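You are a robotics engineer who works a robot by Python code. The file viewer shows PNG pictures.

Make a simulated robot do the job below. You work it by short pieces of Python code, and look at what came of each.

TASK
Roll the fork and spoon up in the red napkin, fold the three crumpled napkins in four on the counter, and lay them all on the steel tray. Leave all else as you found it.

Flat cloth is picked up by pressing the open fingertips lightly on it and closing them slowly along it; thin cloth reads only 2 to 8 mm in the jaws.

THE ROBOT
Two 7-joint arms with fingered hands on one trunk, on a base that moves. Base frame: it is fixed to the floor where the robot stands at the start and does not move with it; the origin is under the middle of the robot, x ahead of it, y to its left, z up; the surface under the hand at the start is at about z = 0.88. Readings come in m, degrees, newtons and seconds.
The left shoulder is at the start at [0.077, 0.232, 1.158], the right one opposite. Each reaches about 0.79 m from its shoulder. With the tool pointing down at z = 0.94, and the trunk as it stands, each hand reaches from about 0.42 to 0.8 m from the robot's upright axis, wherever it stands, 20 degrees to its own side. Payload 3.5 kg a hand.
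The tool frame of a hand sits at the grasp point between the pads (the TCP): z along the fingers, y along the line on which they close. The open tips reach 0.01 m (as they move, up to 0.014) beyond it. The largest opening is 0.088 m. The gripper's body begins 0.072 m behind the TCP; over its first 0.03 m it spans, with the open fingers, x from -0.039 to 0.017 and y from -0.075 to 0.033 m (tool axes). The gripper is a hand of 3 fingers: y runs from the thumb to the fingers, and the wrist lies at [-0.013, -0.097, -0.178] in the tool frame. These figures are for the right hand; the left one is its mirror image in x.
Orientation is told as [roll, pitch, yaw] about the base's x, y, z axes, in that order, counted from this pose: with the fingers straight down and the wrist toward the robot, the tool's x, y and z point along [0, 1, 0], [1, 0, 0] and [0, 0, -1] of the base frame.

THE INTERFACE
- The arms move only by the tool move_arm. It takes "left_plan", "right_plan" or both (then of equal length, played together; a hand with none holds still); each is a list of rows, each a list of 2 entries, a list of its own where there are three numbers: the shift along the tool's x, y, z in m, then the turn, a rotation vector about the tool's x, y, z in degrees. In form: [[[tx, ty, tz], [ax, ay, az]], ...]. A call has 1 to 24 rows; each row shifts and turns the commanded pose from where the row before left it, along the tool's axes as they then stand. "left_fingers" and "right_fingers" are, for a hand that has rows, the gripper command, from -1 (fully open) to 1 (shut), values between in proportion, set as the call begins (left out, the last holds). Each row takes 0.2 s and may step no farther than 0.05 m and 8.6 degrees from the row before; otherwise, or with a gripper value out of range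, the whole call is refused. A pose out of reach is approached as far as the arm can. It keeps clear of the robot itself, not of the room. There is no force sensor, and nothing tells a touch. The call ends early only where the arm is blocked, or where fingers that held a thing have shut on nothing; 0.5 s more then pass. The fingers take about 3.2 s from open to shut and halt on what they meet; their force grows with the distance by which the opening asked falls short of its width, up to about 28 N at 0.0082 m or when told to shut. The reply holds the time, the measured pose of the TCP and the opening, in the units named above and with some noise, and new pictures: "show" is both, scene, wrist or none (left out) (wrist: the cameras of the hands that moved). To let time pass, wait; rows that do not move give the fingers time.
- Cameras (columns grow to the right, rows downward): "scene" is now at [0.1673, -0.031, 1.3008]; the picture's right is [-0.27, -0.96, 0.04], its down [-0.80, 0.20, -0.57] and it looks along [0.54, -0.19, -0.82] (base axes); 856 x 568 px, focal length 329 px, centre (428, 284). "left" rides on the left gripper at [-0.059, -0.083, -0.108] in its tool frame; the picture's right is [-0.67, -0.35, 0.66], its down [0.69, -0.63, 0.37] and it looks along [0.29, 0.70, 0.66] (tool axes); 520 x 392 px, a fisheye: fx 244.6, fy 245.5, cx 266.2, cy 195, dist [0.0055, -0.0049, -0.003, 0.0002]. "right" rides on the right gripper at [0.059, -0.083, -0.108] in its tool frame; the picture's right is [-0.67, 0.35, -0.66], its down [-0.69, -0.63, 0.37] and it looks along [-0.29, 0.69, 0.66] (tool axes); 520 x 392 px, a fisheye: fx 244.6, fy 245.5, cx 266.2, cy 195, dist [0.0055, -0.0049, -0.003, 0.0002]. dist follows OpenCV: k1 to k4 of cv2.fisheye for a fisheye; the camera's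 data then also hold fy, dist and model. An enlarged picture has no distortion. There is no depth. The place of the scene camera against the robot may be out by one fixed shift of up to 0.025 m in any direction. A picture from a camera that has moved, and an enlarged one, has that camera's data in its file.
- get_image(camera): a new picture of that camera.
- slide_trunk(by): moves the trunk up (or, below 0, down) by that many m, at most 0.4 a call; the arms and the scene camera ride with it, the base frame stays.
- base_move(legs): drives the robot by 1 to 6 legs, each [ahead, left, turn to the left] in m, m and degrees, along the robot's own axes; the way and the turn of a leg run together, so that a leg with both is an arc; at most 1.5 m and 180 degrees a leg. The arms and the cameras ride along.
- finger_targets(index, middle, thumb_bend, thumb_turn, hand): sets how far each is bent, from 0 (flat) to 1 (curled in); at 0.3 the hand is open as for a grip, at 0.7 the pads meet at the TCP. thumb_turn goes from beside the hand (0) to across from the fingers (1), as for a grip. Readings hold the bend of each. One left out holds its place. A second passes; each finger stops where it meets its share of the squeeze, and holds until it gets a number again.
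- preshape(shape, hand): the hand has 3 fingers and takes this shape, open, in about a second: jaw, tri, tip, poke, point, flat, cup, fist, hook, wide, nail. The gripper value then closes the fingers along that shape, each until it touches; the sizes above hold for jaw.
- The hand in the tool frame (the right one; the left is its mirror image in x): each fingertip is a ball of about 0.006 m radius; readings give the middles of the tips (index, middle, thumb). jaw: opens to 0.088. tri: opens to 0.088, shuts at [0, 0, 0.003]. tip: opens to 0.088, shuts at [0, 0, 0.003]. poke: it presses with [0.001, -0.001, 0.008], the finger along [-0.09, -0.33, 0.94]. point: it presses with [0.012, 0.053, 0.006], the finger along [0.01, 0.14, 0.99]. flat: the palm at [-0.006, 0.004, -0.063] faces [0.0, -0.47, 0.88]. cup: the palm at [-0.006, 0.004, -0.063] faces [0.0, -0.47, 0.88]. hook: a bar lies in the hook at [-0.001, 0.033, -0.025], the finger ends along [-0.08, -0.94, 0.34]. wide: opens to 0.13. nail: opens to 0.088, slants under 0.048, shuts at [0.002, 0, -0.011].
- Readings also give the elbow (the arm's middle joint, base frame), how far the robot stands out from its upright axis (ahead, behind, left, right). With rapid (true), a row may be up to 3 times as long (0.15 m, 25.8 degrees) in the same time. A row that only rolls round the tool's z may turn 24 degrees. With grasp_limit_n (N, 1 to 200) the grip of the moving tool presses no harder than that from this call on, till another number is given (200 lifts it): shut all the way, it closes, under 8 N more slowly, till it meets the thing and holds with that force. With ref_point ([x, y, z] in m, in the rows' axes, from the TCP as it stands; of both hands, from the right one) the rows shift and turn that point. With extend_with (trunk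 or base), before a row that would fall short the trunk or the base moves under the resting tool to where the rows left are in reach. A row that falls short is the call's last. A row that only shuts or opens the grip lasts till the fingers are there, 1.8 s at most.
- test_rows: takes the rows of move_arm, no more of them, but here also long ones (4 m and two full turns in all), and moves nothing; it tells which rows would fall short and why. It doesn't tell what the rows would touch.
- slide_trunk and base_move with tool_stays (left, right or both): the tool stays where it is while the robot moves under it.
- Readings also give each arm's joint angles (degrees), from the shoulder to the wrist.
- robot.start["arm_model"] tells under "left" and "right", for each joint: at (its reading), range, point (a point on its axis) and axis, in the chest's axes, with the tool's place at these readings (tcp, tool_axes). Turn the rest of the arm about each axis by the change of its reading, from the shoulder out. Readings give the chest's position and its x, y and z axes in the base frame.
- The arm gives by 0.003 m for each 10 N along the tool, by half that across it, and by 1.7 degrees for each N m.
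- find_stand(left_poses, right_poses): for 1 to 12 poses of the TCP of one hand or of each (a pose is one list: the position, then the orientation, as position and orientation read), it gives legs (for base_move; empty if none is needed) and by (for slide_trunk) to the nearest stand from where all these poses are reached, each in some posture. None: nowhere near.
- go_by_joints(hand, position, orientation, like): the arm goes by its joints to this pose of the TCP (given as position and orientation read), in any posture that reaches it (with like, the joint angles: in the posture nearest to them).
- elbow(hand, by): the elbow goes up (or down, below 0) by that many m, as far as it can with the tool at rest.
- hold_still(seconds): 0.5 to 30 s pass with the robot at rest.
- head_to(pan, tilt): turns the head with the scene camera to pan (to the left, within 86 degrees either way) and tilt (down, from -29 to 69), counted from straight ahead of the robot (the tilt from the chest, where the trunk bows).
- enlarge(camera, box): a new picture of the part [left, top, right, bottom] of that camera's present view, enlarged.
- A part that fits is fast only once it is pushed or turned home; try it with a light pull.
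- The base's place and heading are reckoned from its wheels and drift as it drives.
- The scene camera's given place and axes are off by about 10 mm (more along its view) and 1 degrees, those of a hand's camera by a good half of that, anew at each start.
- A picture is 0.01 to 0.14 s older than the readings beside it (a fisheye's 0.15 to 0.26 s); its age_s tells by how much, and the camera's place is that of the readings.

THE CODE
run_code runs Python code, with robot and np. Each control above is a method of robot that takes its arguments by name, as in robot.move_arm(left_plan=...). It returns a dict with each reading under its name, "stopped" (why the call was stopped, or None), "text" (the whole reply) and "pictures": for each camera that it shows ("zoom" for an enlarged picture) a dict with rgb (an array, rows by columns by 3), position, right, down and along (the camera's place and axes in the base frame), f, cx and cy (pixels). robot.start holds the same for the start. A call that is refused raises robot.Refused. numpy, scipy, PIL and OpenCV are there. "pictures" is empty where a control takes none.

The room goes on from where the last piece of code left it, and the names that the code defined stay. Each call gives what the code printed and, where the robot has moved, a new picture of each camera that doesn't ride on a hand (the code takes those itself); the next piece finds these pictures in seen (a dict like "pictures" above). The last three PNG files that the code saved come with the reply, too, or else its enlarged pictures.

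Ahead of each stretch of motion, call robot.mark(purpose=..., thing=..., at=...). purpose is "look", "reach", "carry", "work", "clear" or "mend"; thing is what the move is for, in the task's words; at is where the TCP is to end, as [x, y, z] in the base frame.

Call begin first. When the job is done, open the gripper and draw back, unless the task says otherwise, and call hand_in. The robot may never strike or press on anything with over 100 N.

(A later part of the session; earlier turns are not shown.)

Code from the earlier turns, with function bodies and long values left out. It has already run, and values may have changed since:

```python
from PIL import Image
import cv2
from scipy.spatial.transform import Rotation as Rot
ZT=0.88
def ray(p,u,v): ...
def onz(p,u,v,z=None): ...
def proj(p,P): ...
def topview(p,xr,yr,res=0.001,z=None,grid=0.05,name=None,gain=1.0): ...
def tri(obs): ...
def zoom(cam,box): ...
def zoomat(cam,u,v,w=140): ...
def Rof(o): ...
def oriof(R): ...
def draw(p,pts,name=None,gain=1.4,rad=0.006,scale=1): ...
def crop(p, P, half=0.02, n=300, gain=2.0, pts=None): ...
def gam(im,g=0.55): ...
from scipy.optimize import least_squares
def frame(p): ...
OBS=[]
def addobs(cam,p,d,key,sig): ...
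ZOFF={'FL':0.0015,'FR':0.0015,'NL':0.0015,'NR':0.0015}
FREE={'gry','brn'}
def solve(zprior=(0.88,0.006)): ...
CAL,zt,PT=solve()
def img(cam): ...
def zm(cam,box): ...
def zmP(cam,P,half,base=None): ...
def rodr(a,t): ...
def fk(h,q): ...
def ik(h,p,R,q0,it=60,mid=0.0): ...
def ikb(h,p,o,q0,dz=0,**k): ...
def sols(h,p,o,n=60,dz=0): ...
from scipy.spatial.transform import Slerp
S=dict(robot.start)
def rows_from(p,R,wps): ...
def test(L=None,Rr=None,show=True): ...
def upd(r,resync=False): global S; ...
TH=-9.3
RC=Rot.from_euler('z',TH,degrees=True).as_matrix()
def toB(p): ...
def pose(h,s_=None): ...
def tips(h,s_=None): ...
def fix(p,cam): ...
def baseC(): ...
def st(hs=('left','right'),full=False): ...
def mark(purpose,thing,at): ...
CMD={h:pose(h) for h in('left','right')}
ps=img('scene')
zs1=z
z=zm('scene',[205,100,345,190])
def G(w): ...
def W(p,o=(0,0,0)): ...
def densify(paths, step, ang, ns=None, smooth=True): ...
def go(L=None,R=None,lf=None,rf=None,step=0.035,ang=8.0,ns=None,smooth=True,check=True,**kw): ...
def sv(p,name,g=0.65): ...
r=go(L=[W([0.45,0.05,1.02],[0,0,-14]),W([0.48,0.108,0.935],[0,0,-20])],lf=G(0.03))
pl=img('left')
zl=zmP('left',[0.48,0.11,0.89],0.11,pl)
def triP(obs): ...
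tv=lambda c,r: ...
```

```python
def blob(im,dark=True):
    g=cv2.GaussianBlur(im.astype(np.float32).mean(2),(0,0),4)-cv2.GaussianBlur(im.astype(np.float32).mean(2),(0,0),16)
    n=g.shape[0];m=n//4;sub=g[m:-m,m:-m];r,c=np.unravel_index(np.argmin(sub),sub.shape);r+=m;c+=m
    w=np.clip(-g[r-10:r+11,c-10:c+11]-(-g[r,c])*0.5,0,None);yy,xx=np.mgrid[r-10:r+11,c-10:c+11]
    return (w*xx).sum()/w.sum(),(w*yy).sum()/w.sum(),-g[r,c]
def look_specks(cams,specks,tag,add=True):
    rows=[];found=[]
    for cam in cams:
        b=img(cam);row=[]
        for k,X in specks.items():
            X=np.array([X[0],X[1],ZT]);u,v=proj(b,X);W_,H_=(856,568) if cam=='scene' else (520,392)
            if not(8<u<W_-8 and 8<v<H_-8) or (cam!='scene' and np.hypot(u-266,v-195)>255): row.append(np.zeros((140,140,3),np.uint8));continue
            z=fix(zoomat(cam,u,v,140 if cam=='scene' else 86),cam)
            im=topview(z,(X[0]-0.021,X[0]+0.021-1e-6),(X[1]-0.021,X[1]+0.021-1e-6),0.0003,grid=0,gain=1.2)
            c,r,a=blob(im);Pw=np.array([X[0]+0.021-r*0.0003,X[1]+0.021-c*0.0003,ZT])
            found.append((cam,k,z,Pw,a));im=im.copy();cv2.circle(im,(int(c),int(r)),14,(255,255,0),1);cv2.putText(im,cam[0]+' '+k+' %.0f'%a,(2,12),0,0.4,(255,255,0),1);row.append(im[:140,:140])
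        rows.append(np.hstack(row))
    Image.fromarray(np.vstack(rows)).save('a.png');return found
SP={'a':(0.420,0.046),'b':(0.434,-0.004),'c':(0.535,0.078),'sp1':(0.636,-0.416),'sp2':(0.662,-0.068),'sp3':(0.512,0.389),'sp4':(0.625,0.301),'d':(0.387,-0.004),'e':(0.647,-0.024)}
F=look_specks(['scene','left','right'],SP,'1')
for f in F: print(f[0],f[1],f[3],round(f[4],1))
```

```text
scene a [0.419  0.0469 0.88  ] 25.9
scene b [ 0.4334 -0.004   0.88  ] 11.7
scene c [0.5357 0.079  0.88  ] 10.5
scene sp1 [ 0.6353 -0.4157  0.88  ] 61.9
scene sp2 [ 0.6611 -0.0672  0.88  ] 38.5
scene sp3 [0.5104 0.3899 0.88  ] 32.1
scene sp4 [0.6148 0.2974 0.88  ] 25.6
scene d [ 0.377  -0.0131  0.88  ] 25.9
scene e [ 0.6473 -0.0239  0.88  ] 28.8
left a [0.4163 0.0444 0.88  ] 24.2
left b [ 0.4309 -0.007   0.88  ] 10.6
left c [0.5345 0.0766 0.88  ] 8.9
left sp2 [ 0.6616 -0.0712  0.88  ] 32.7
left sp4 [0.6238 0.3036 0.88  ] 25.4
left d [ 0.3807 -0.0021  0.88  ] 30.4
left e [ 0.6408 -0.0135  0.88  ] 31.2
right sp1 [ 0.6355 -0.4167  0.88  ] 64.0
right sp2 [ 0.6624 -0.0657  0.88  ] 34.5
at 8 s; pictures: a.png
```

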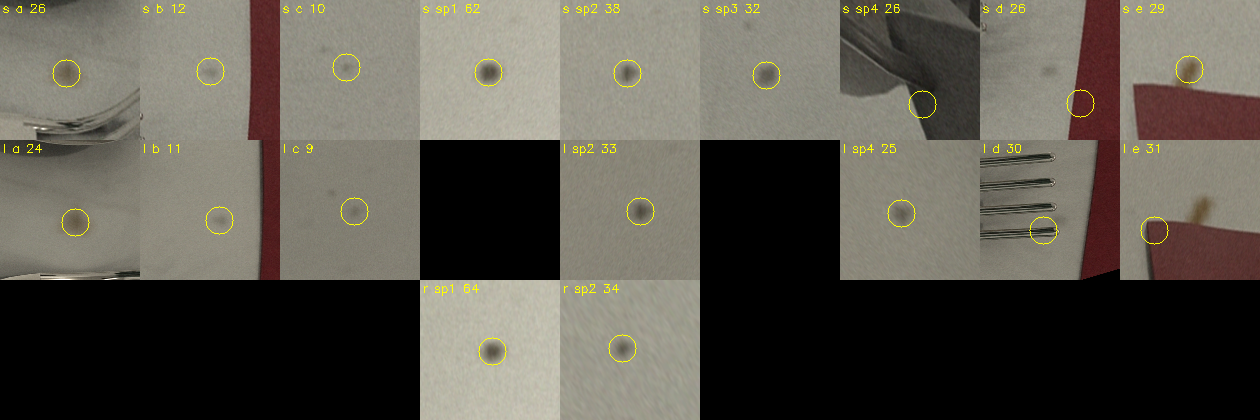

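```python
OBS=[o+(0,) for o in OBS]
def addfix(z,Pw,key,sig,stand):
    d=Pw-z['position'];d=d/np.linalg.norm(d);dc=frame(z).T@d;raw=z['raw']
    OBS.append((z['cam'],np.array(raw['position'],float),frame(raw),dc,key if isinstance(key,str) else RC@key,sig,stand))
def solve(zprior=(0.88,0.006),verbose=True):
    keys=sorted({o[4] for o in OBS if isinstance(o[4],str)});cams=['scene','left','right'];ns=max(o[6] for o in OBS)
    b=19+3*ns;x0=np.zeros(b+3*len(keys));x0[18]=0.88
    for i,k in enumerate(keys):
        o=[o for o in OBS if isinstance(o[4],str) and o[4]==k][0];d=o[2]@o[3];x0[b+3*i:b+3+3*i]=o[1]+d*(0.88-o[1][2])/d[2]
    def f(x):
        r=[]
        for ci,c in enumerate(cams): r+=list(x[6*ci:6*ci+3]/(0.012 if ci==0 else 0.005))+list(x[6*ci+3:6*ci+6]/np.radians(0.7 if ci==0 else 0.45))
        r.append((x[18]-zprior[0])/zprior[1])
        for j in range(ns): r+=list(x[19+3*j:22+3*j]/[0.01,0.01,0.015])
        for i,k in enumerate(keys): r.append((x[b+2+3*i]-x[18]-ZOFF.get(k,0.003 if k in FREE else 0))/(0.004 if k in FREE else 0.0003))
        for cam,pos,F,d,key,sig,sd in OBS:
            ci=cams.index(cam);o=pos+F@x[6*ci:6*ci+3];dd=F@Rot.from_rotvec(x[6*ci+3:6*ci+6]).apply(d)
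            if isinstance(key,str):
                X=x[b+3*keys.index(key):b+3+3*keys.index(key)]
                if sd: t=x[16+3*sd:19+3*sd];X=X+[t[0]-t[2]*X[1],t[1]+t[2]*X[0],0]
            else: X=key
            r+=list(np.cross(dd,X-o)/sig)
        return np.array(r)
    S_=least_squares(f,x0,x_scale=0.01);sd=np.sqrt(np.diag(np.linalg.inv(S_.jac.T@S_.jac)))
    cal={c:S_.x[6*i:6*i+6] for i,c in enumerate(cams)}
    for i,c in enumerate(cams): print(c,cal[c][:3],np.degrees(cal[c][3:]),'sd',sd[6*i:6*i+3],np.degrees(sd[6*i+3:6*i+6]))
    print('z',S_.x[18],sd[18],'cost',2*S_.cost,len(S_.fun)-len(x0),'drift',S_.x[19:b])
    return cal,S_.x[18]
for cam,k,z,Pw,a in F:
    if k in('d','e') or (cam,k)==('scene','sp4'): continue
    addfix(z,Pw,k,0.0006,1)
T=tips('left')
for i,uv in((0,(480,420)),(2,(527,535))): addfix(pl,pl['position']+ray(pl,uv[0]/2-0.25,uv[1]/2-0.25),T[i],0.001,1)
CAL,zt=solve()
q=crop(zmP('left',(T[0]+T[2])/2,0.035),(T[0]+T[2])/2,0.035,700);sv(draw(q,T,gain=1),'b.png',0.5)
```

```text
scene [-0.0043  0.0101 -0.0038] [-1.0254 -0.0262 -0.8049] sd [0.0019 0.0015 0.0012] [0.1624 0.1579 0.1307]
left [ 0.0028 -0.0007  0.0066] [ 0.0218  0.6228 -0.1359] sd [0.0007 0.0008 0.0013] [0.1534 0.1447 0.1441]
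right [-0.0058 -0.0019 -0.009 ] [-0.0819 -0.0785 -0.7938] sd [0.0013 0.0012 0.0013] [0.1979 0.2126 0.1062]
z 0.8812905701690091 0.0011844316528177353 cost 23.978206508028432 124 drift [-0.0008 -0.0013  0.003 ]
at 8 s; pictures: b.png
```

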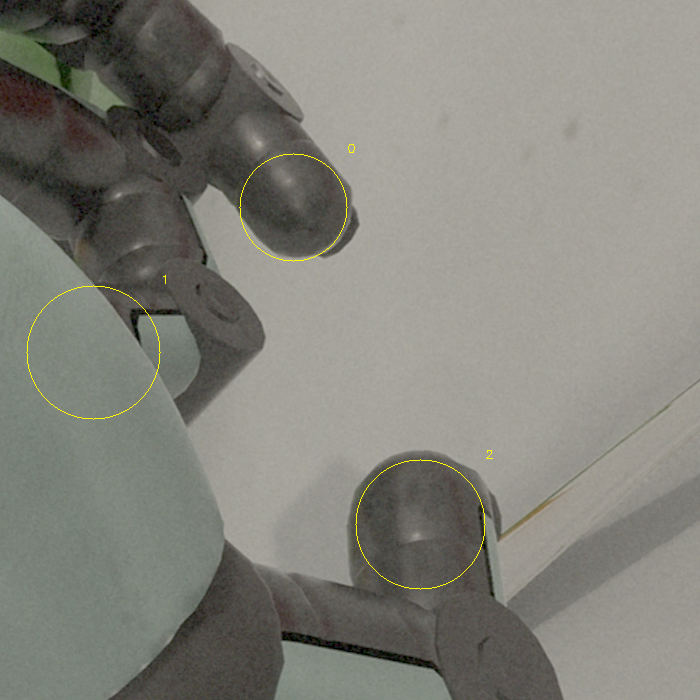

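```python
ZT=0.881
def refix(z,Pw):
    u,v=proj(z,np.array(Pw));z2=fix(z,z['cam']);return z2,z2['position']+ray(z2,u,v)
pts={}
for n,a,b in [('spoon neck',(528,325),(556,348)),('fork neck',(520,620),(530,645)),('tine2',(787,575),(840,617)),('tine base',(658,640),(657,640)),('speck',(687,553),(682,549)),('fork end',(168,664),(166,665)),('spoon tip',(726,412),(757,440))]:
    pts[n],e=triP([refix(zs1,tv(*a)),refix(zl,tv(*b))]);print(n,pts[n],e)
z2,X=refix(zs1,tv(168,203));pts['spoon end']=onz(z2,*proj(z2,X),z=0.884);print(pts['spoon end'])
d=pts['spoon end']-pts['spoon neck'];yaw=np.degrees(np.arctan2(d[1],d[0]))-90;print('yaw',yaw)
d2=d[:2]/np.linalg.norm(d[:2]);g=pts['spoon neck'][:2]+d2*0.02;print(g)
z2,X=refix(zl,tv(480,318))
for zz in(0.892,0.895,0.898): print(onz(z2,*proj(z2,X),z=zz))
z2,X=refix(zs1,tv(455,298))
for zz in(0.892,0.895,0.898): print(onz(z2,*proj(z2,X),z=zz))
```

```text
spoon neck [0.4686 0.0833 0.8977] [0.0003 0.0003]
fork neck [0.3871 0.0899 0.8921] [0.0012 0.0012]
tine2 [0.3938 0.0066 0.9011] [0.0002 0.0002]
tine base [0.3884 0.0527 0.8839] [0.0003 0.0003]
speck [0.4163 0.0448 0.8819] [0.0001 0.0001]
fork end [0.3806 0.1999 0.8848] [0.001 0.001]
spoon tip [0.4444 0.0267 0.8961] [0.0008 0.0008]
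[0.5191 0.1992 0.884 ]
yaw -23.57042746943408
[0.4766 0.1016]
[0.4802 0.1053 0.892 ]
[0.4783 0.1048 0.895 ]
[0.4763 0.1043 0.898 ]
[0.4826 0.108  0.892 ]
[0.4794 0.1061 0.895 ]
[0.4763 0.1041 0.898 ]
at 8 s; pictures: none, as the robot has not moved
```

```python
CMD['left']=pose('left')
go(L=[W([0.478,0.1045,0.900],[0,0,-23]),W([0.478,0.1045,0.8835],[0,0,-23])],lf=G(0.022),ns=[2,2])
st(['left']);print(tips('left'))
def wrist(h,P=None,half=0.06,name='a.png',n=700,g=0.6,pts=None):
    P=pose(h)[0] if P is None else np.array(P,float)
    q=crop(zmP(h,P,half),P,half,n)
    im=gam(draw(q,[] if pts is None else pts,gain=1),g)
    if name: Image.fromarray(im).save(name)
    return q,im
def scn(P,half=0.15,name='b.png',g=0.65):
    z=zmP('scene',P,half)
    if name: sv(z,name,g)
    return z
wrist('left');scn(pose('left')[0],0.1);
```

```text
left [0.478  0.1045 0.8837] [  0.1   0.  -22.9] w 0.0204 err [-0.   0.   0.2] bend [0.72, 0.93, 0.5, 1.0]
t 8.6 base (array([-0.1004, -0.1599]), 0.0) chestz 1.1398
[[0.4905 0.0969 0.8946]
 [0.4783 0.1118 0.9237]
 [0.4623 0.109  0.8956]]
at 9 s; pictures: scene, a.png, b.png
```

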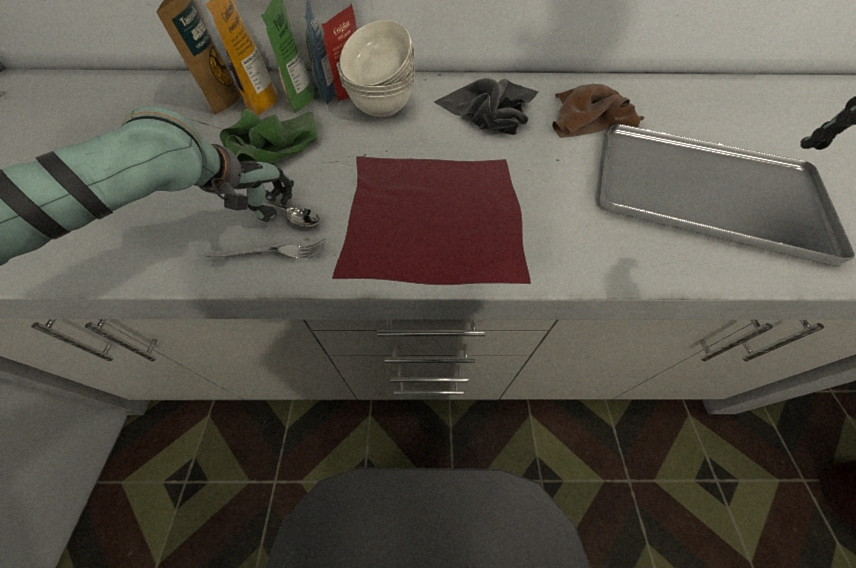

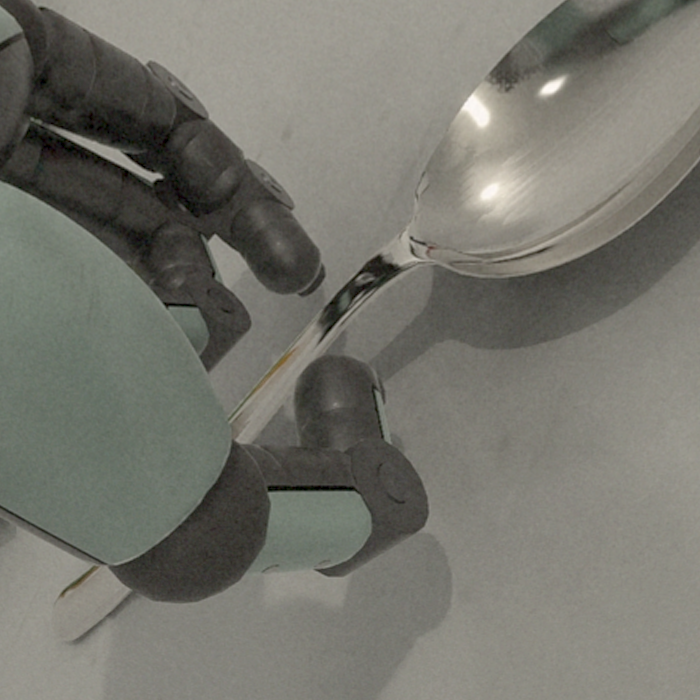

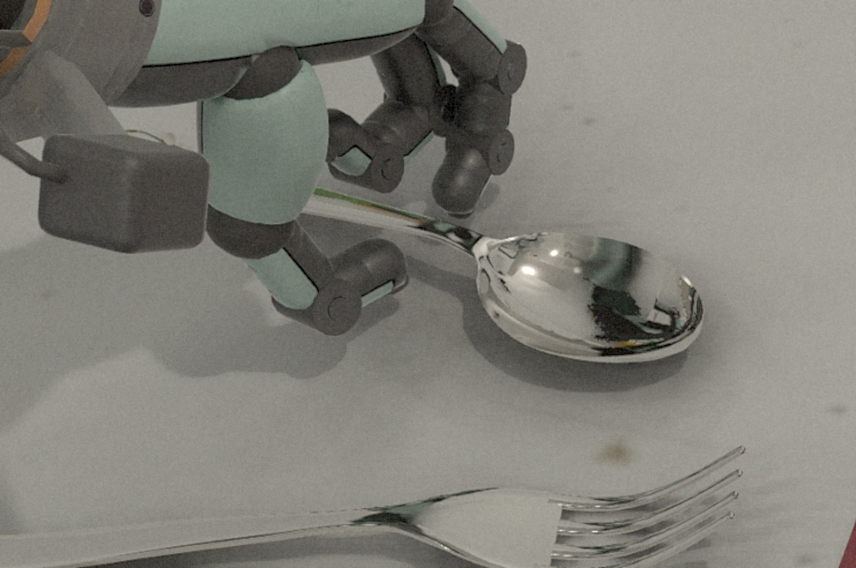

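```python
def grip(lf=None,rf=None,n=1,**kw):
    k=dict(kw)
    if lf is not None: k['left_plan']=[[[0,0,0],[0,0,0]]]*n;k['left_fingers']=lf
    if rf is not None: k['right_plan']=[[[0,0,0],[0,0,0]]]*n;k['right_fingers']=rf
    return upd(robot.move_arm(**k))
go(L=[W([0.478,0.1045,0.8848],[0,0,-23])]*2,lf=1,ns=[1,5],grasp_limit_n=5);st(['left']);print(tips('left'))
if S['left_grip_width']>0.002:
    mark('carry','spoon',[0.435,-0.15,0.887])
    go(L=[W([0.478,0.1045,0.917],[0,0,-23])],ns=[4]);st(['left'])
wrist('left');scn(pose('left')[0],0.12);
```

```text
left [0.4781 0.1041 0.8845] [  0.1   0.  -22.9] w 0.0008 err [ 0.1 -0.4 -0.3] bend [0.75, 0.97, 0.5, 1.0]
t 10.3 base (array([-0.1004, -0.1599]), 0.0) chestz 1.1398
[[0.48   0.0993 0.8945]
 [0.4779 0.1112 0.9284]
 [0.4678 0.1064 0.8968]]
at 10 s; pictures: scene, a.png, b.png
```

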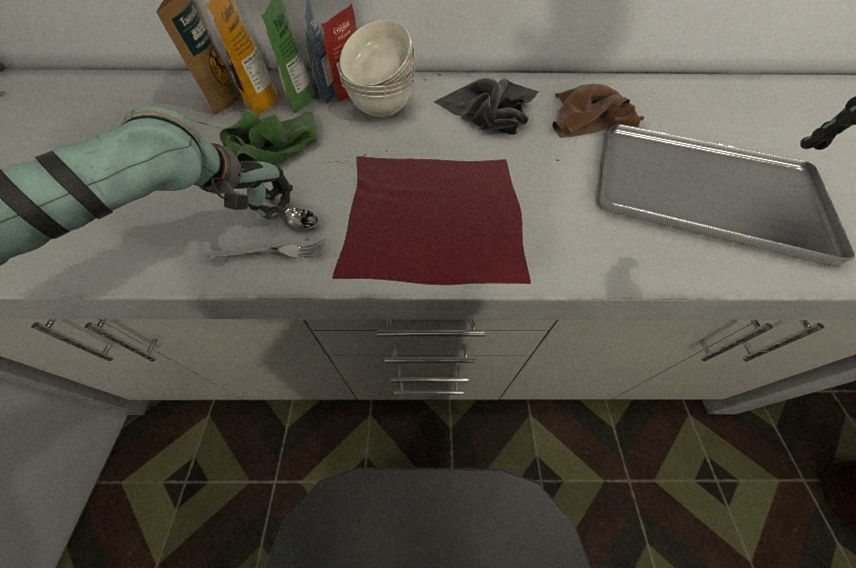

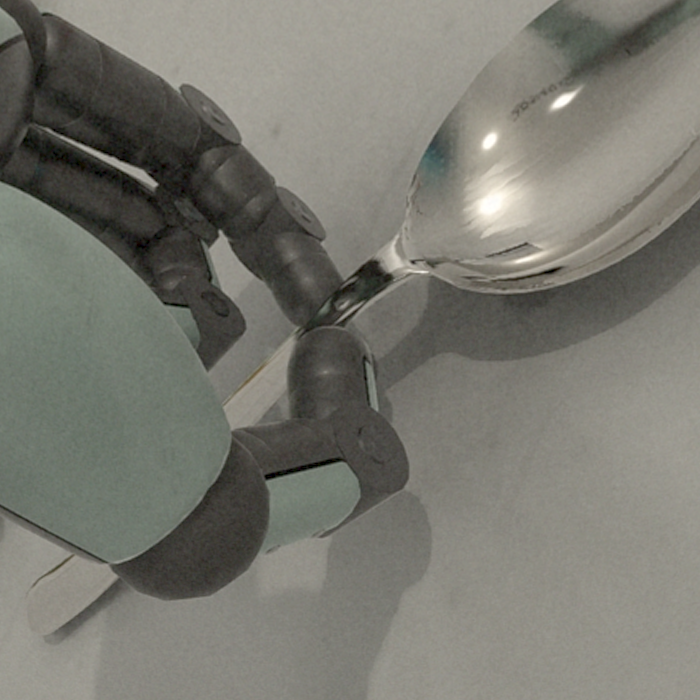

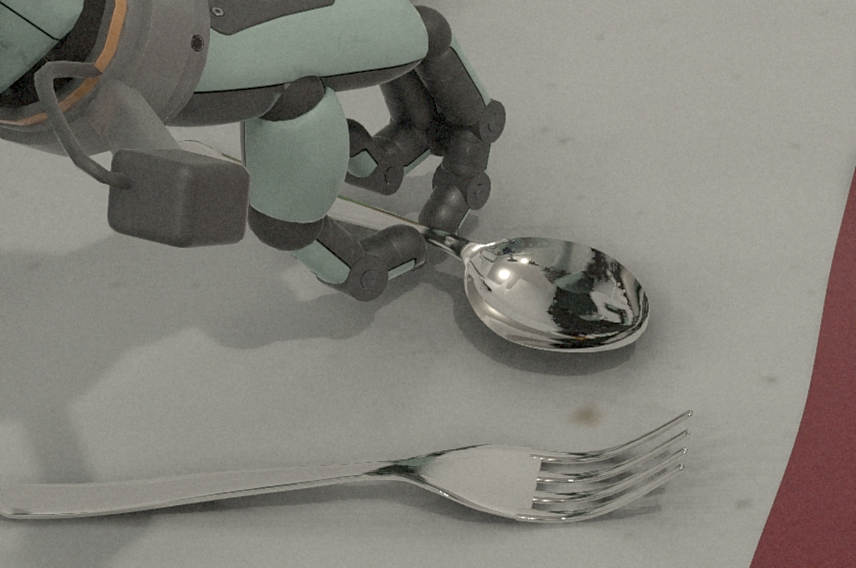

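```python
mark('carry','spoon',[0.435,-0.15,0.887])
go(L=[W([0.478,0.1045,0.897],[0,0,-23])],ns=[2]);st(['left']);print(tips('left'))
wrist('left');scn(pose('left')[0],0.12);
```

```text
left [0.478  0.1036 0.8967] [  0.1   0.  -22.9] w 0.0006 err [ 0.  -0.9 -0.3] bend [0.75, 1.0, 0.5, 1.0]
t 11.0 base (array([-0.1004, -0.1599]), 0.0) chestz 1.1399
[[0.4804 0.0988 0.9069]
 [0.4783 0.1102 0.9443]
 [0.4678 0.1059 0.909 ]]
at 11 s; pictures: scene, a.png, b.png
```

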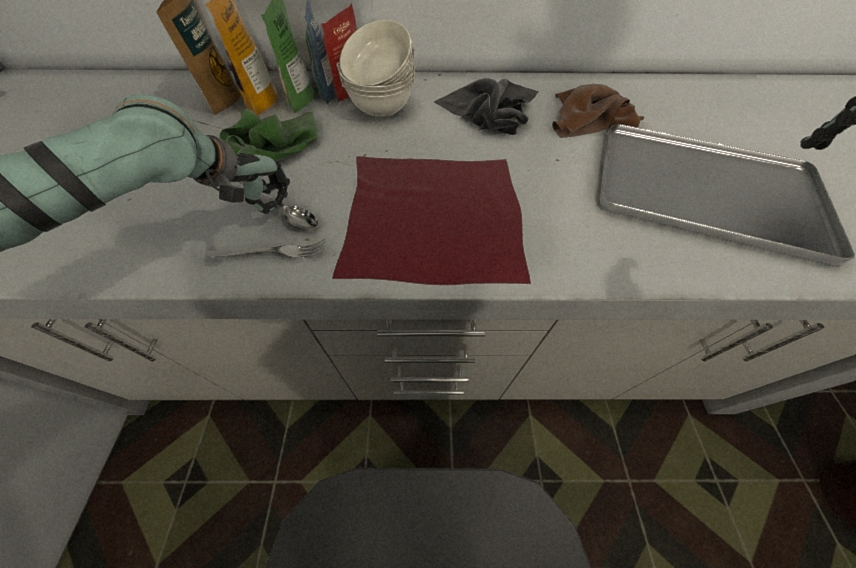

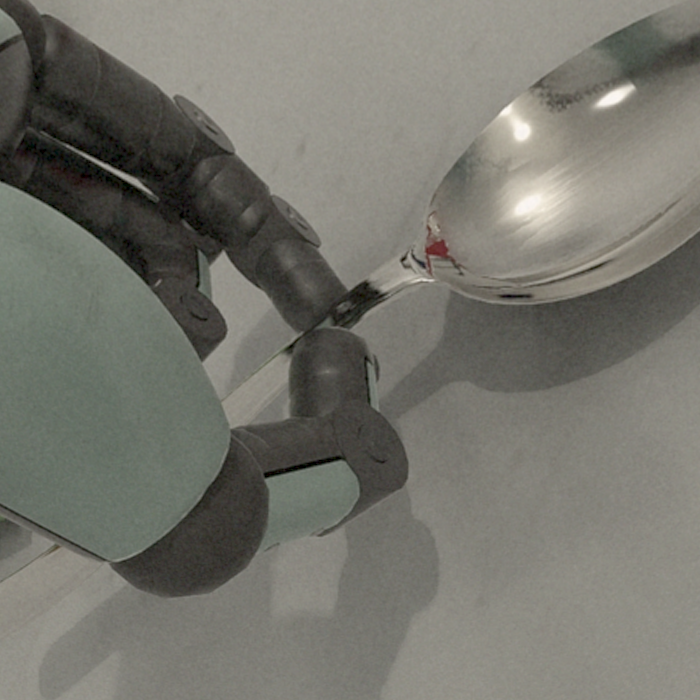

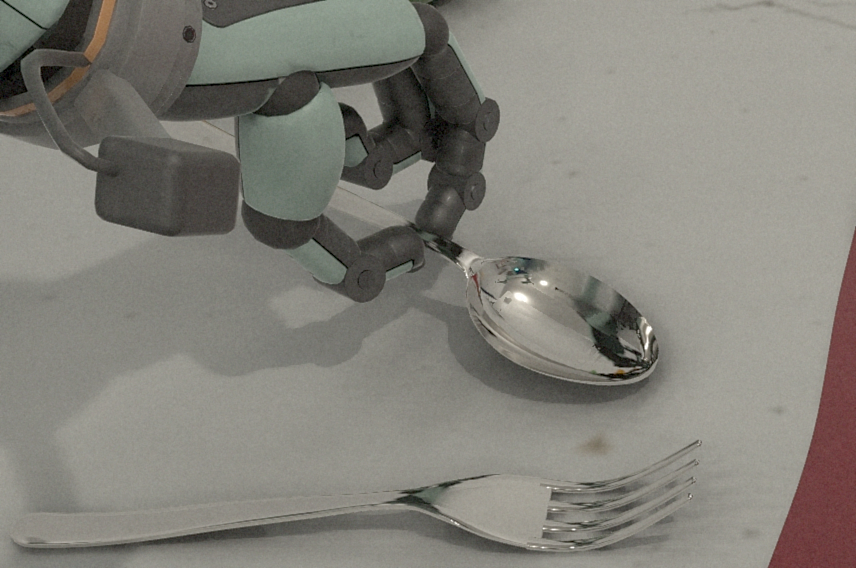

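```python
mark('mend','spoon',[0.474,0.097,0.892])
go(L=[W([0.478,0.1045,0.8845],[0,0,-23])],ns=[2])
go(L=[W([0.478,0.1045,0.8845],[0,0,-23]),W([0.474,0.098,0.905],[0,0,-23])],lf=G(0.028),ns=[4,2])
upd(robot.preshape(shape='jaw',hand='left'))
st(['left'])
ql,_=wrist('left',half=0.08);zs=scn(pose('left')[0],0.12,name=None)
zl=zmP('left',[0.47,0.09,0.895],0.07)
a=topview(zl,(0.42,0.54),(0.0,0.21),0.0003,gain=1.3,z=0.896,grid=0.02);b=topview(zs,(0.42,0.54),(0.0,0.21),0.0003,gain=1.3,z=0.896,grid=0.02)
Image.fromarray(np.vstack([a,b])).save('b.png')
```

```text
left [0.474  0.0978 0.9051] [  0.1   0.  -22.9] w 0.0788 err [ 0.  -0.2  0.1] bend [0.33, 0.32, 0.36, 0.98]
t 15.3 base (array([-0.1004, -0.1599]), 0.0) chestz 1.1399
at 16 s; pictures: scene, a.png, b.png
```

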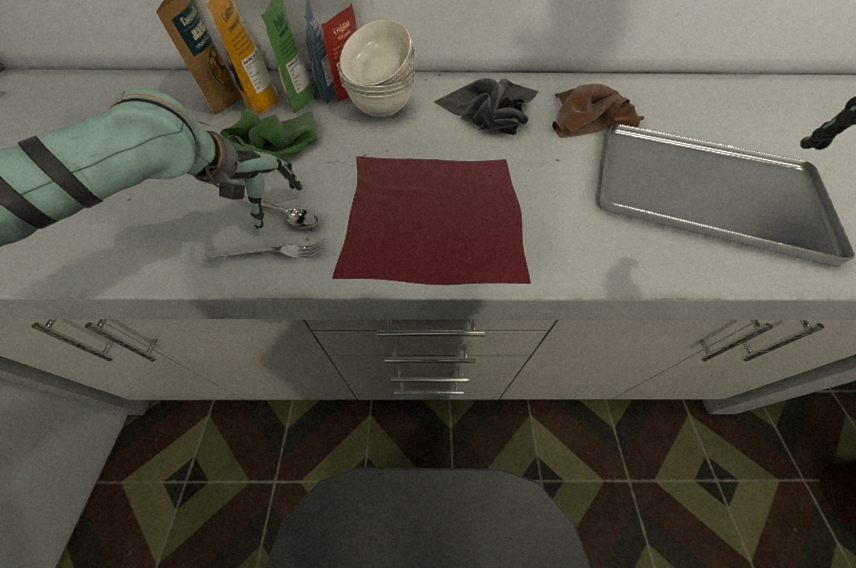

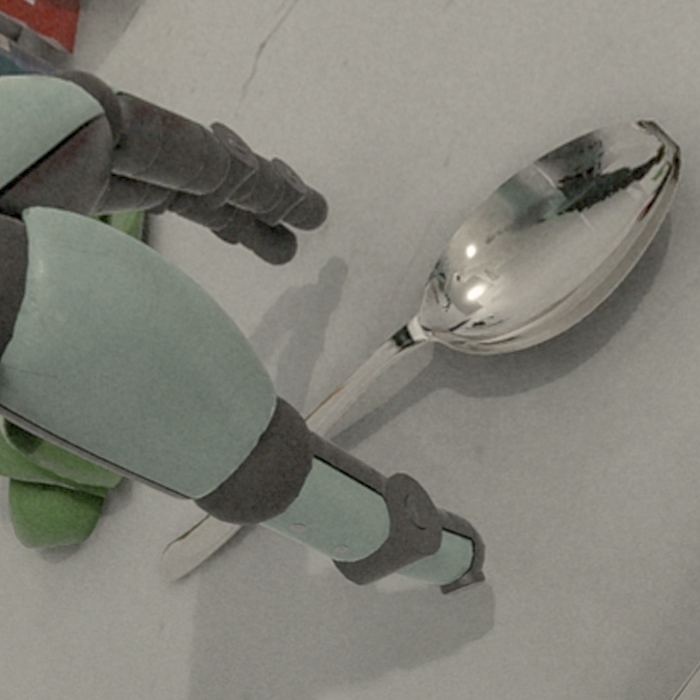

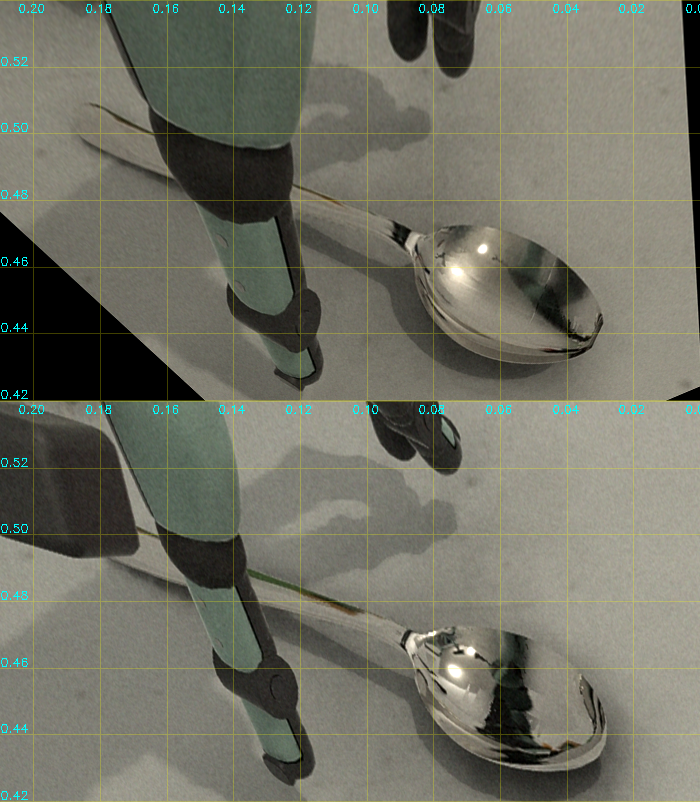

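```python
mark('reach','spoon',[0.4725,0.099,0.894])
go(L=[W([0.4725,0.099,0.898],[0,0,-23])],lf=G(0.03),ns=[7]);print(S['left_grip_width'],S['left_fingertips'])
go(L=[W([0.4725,0.099,0.8945],[0,0,-23])]*2,lf=1,ns=[4,4],grasp_limit_n=6);st(['left']);print(S['left_fingertips'])
wrist('left');scn(pose('left')[0],0.12);
```

```text
0.0284 [[-0.0051, 0.0206, 0.003], [0.0088, 0.0204, 0.0033], [-0.0006, -0.0212, 0.0029]]
left [0.4725 0.0986 0.8945] [  0.1   0.  -22.9] w 0.0 err [-0.  -0.4  0. ] bend [0.71, 0.71, 0.71, 1.0]
t 19.7 base (array([-0.1004, -0.1599]), 0.0) chestz 1.1398
[[-0.0048, 0.0032, 0.003], [0.009, 0.0021, 0.0017], [-0.0001, -0.0042, 0.0019]]
at 20 s; pictures: scene, a.png, b.png
```

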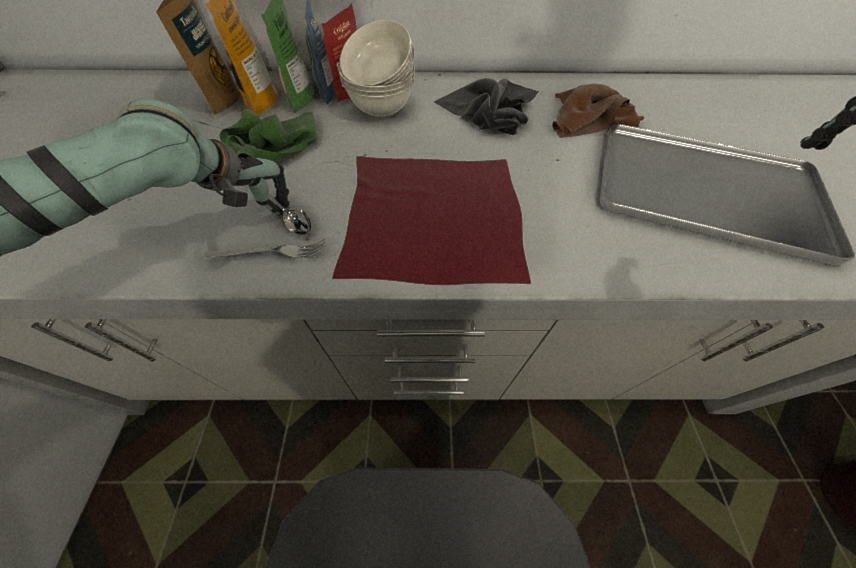

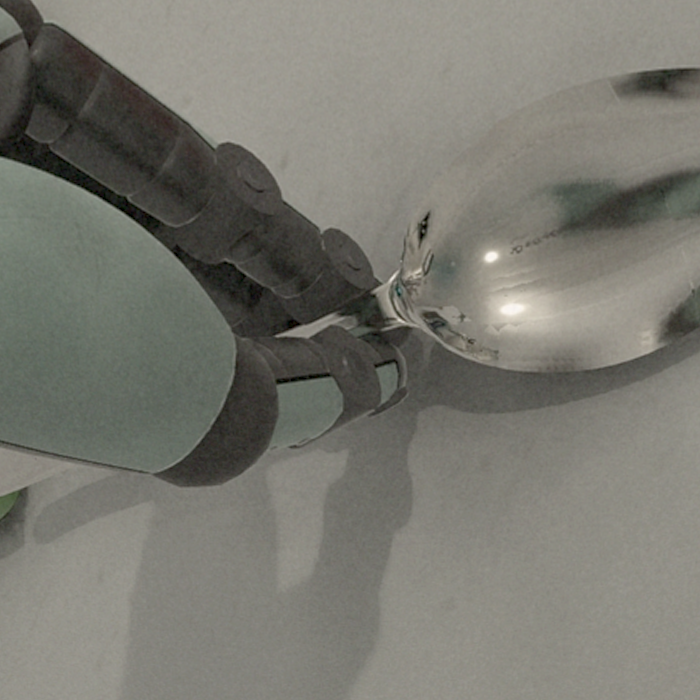

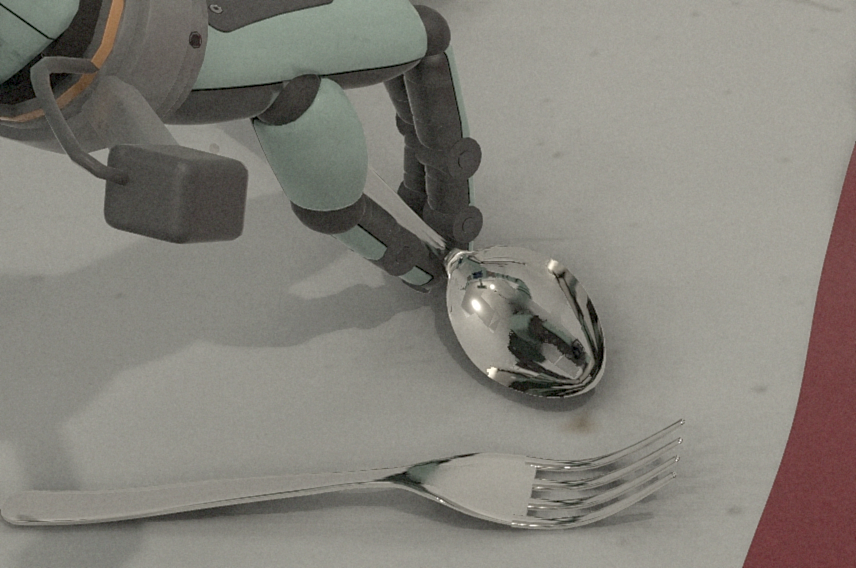

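```python
mark('mend','spoon',[0.4725,0.099,0.889])
go(L=[W([0.4725,0.099,0.8945],[0,0,-23]),W([0.4725,0.099,0.90],[0,0,-23])],lf=G(0.04),ns=[5,2])
upd(robot.preshape(shape='nail',hand='left'))
st(['left'])
ql,_=wrist('left',half=0.08);zs=scn([0.47,0.09,0.895],0.09,name='c.png')
zl=zmP('left',[0.47,0.09,0.895],0.06)
a=topview(zl,(0.42,0.54),(0.0,0.21),0.0002,gain=1.3,z=0.897,grid=0.02);b=topview(zs,(0.42,0.54),(0.0,0.21),0.0002,gain=1.3,z=0.897,grid=0.02)
Image.fromarray(np.vstack([a,b])).save('b.png')
```

```text
left [0.4716 0.0982 0.9   ] [  0.1   0.  -22.9] w 0.0828 err [-0.9 -0.8  0. ] bend [0.31, 0.91, 0.33, 0.97]
t 23.6 base (array([-0.1004, -0.1599]), 0.0) chestz 1.1399
at 24 s; pictures: scene, a.png, c.png, b.png
```

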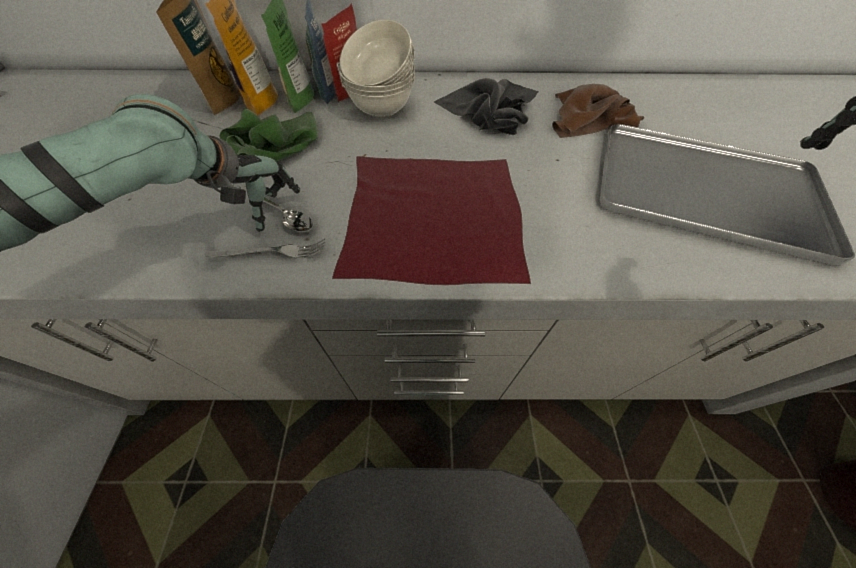

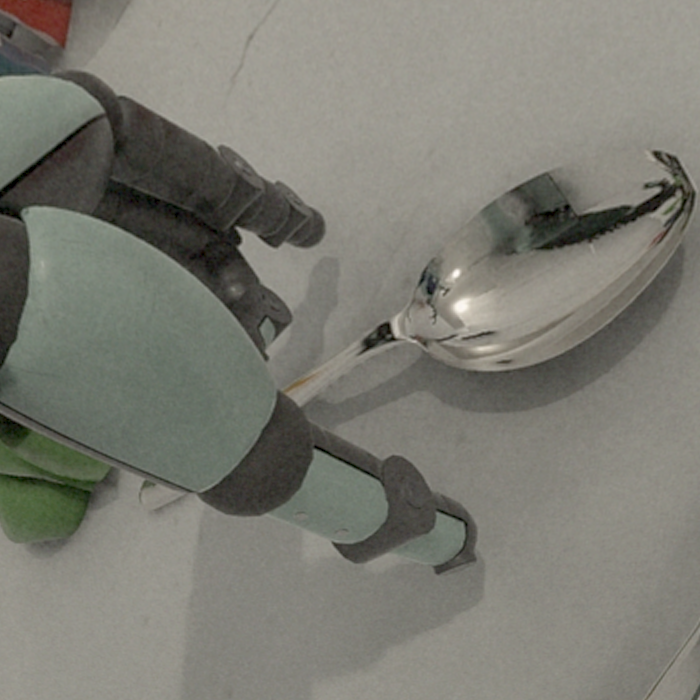

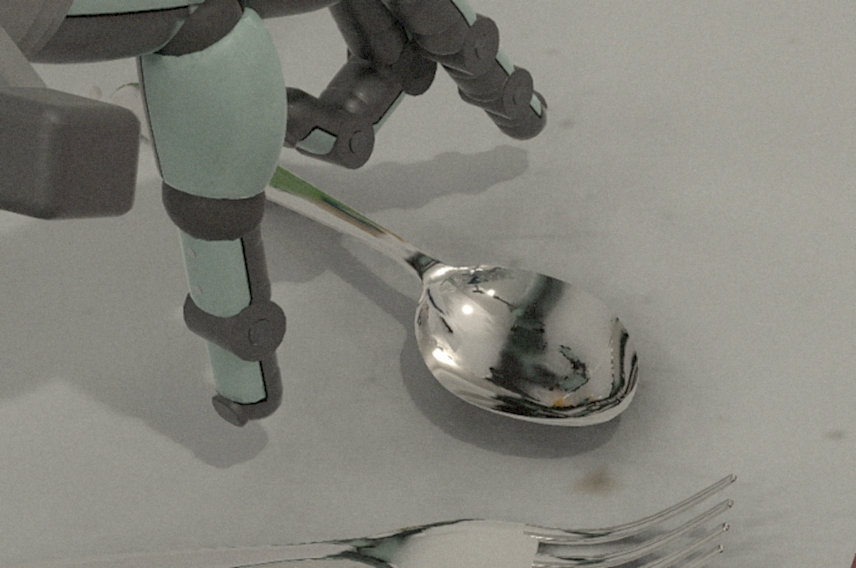

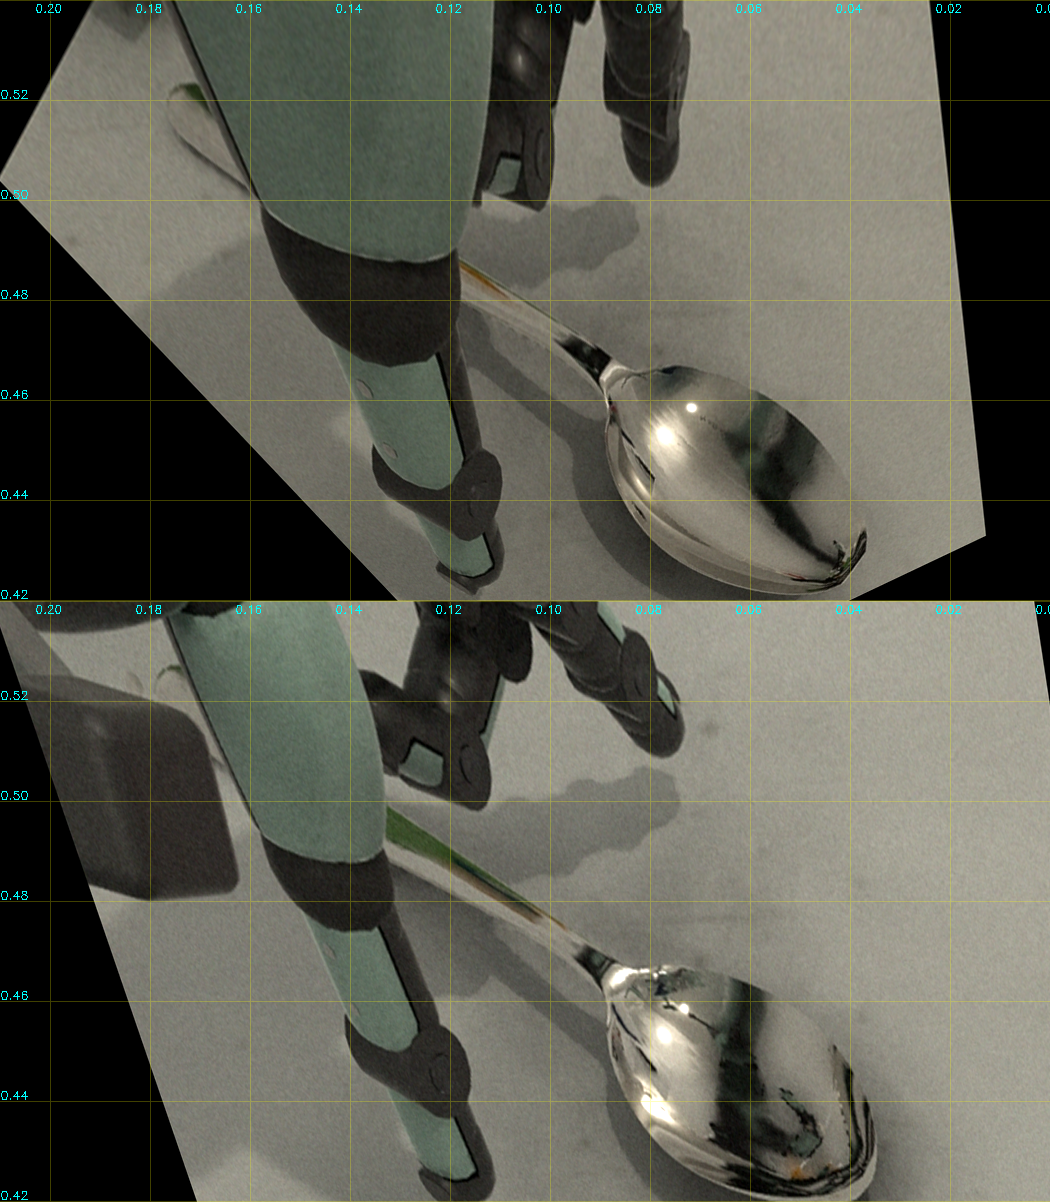

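```python
mark('reach','spoon',[0.4715,0.097,0.8895])
CMD['left']=pose('left')
go(L=[W([0.4715,0.097,0.896],[0,0,-35]),W([0.4715,0.097,0.8895],[0,0,-35])],lf=G(0.02),ns=[8,3]);print(tips('left'),S['left_grip_width'])
grip(lf=1,grasp_limit_n=5);st(['left']);print(tips('left'))
wrist('left',half=0.04);scn(pose('left')[0],0.09);
```

```text
[[0.4837 0.0872 0.8988]
 [0.4747 0.1054 0.9287]
 [0.4573 0.1058 0.9013]] 0.0206
left [0.472  0.0975 0.8896] [ -0.2   0.3 -35. ] w 0.0 err [0.5 0.5 0.1] bend [0.76, 0.96, 0.5, 1.0]
t 27.9 base (array([-0.1004, -0.1599]), 0.0) chestz 1.1399
[[0.4731 0.092  0.8994]
 [0.4737 0.105  0.9323]
 [0.462  0.1013 0.901 ]]
at 28 s; pictures: scene, a.png, b.png
```

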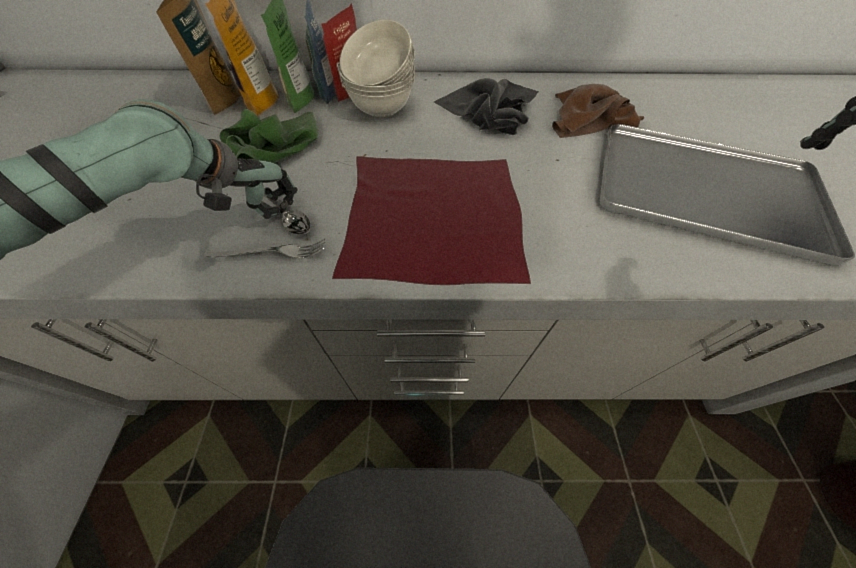

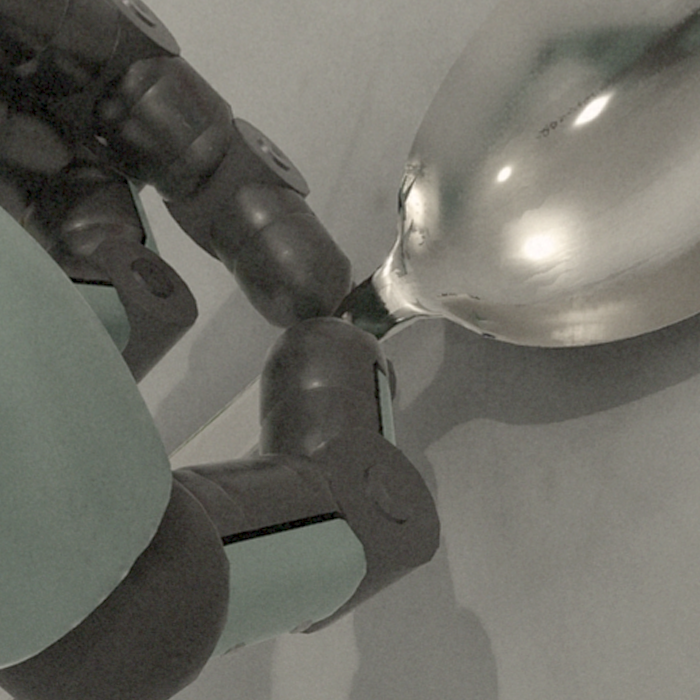

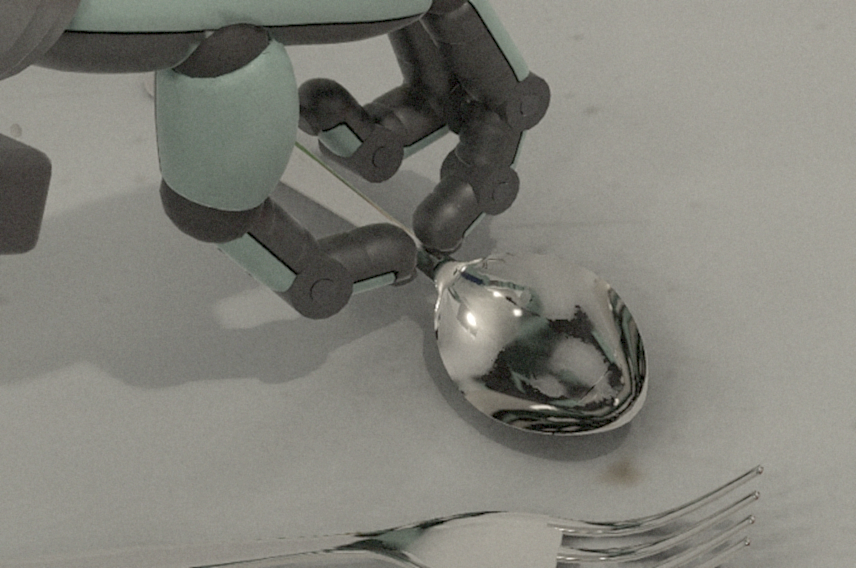

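```python
mark('carry','spoon',[0.435,-0.15,0.892])
go(L=[W([0.4715,0.097,0.9135],[0,0,-35])],ns=[3]);st(['left']);print(tips('left'))
wrist('left',half=0.07);scn(pose('left')[0],0.12);
```

```text
left [0.4719 0.0967 0.9134] [ -0.2   0.3 -35. ] w 0.0 err [ 0.4 -0.3 -0.1] bend [0.76, 0.99, 0.5, 1.0]
t 28.9 base (array([-0.1004, -0.1599]), 0.0) chestz 1.1399
[[0.4719 0.0914 0.9231]
 [0.4749 0.104  0.9608]
 [0.4633 0.1002 0.9255]]
at 29 s; pictures: scene, a.png, b.png
```

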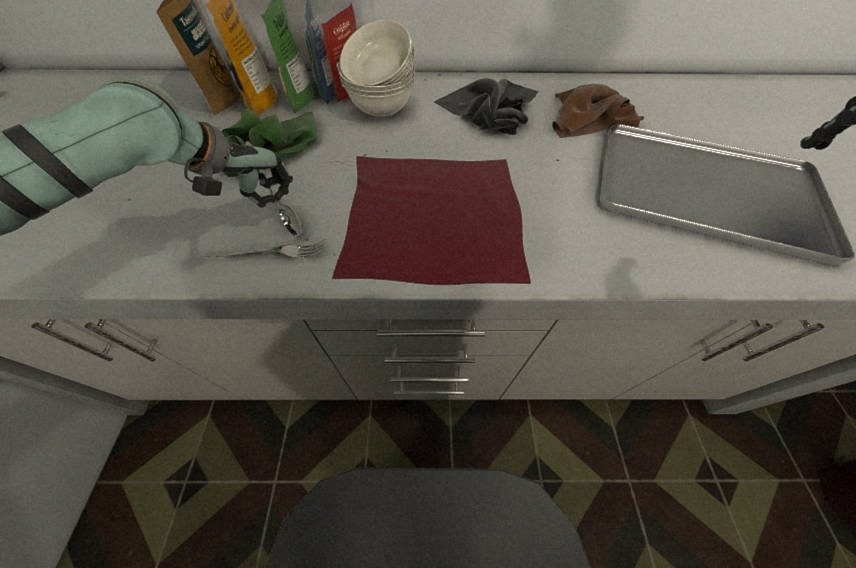

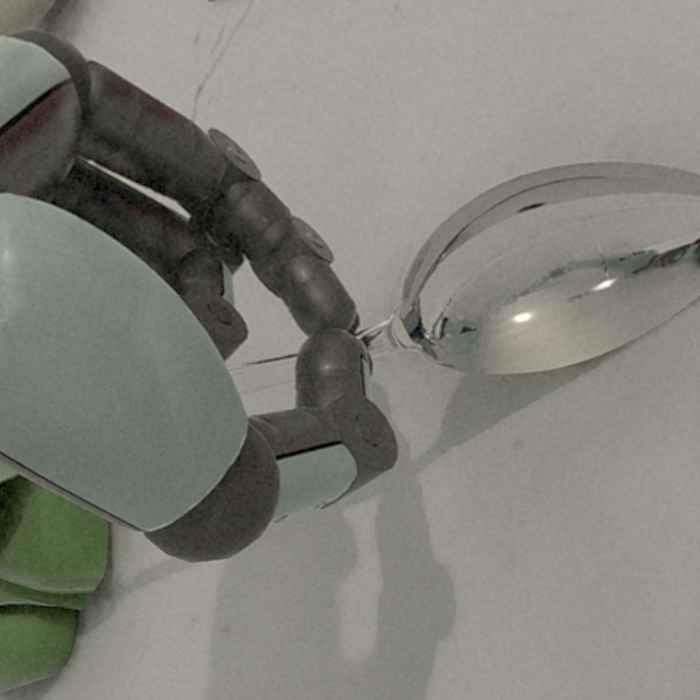

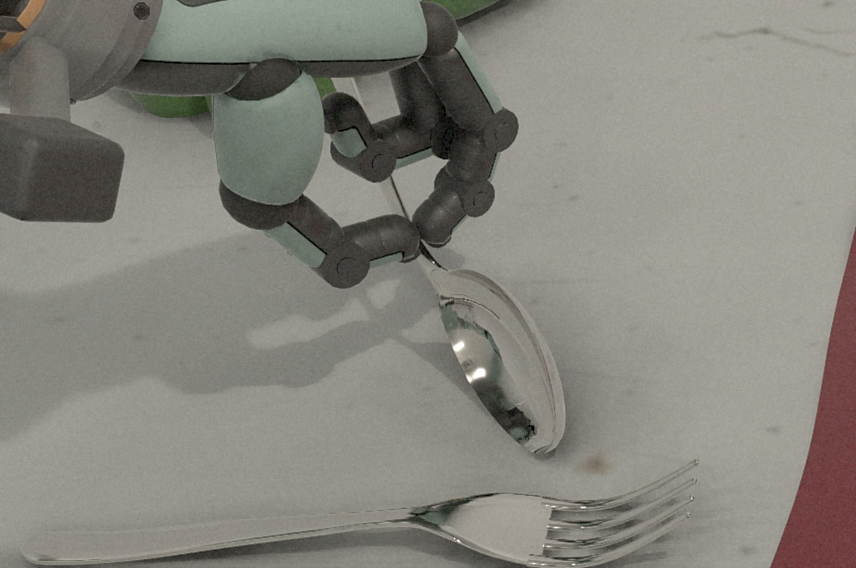

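```python
go(L=[W([0.4715,0.097,0.932],[0,12,-35])],ns=[4]);st(['left']);print(tips('left'))
wrist('left',half=0.09);scn(pose('left')[0],0.15);
```

```text
left [0.4726 0.0974 0.9321] [ -0.2  12.1 -34.9] w 0.0 err [1.1 0.4 0.1] bend [0.76, 0.99, 0.5, 1.0]
t 30.1 base (array([-0.1004, -0.1599]), 0.0) chestz 1.1398
[[0.4747 0.0924 0.9412]
 [0.4836 0.099  0.9788]
 [0.4662 0.0993 0.9457]]
at 30 s; pictures: scene, a.png, b.png
```

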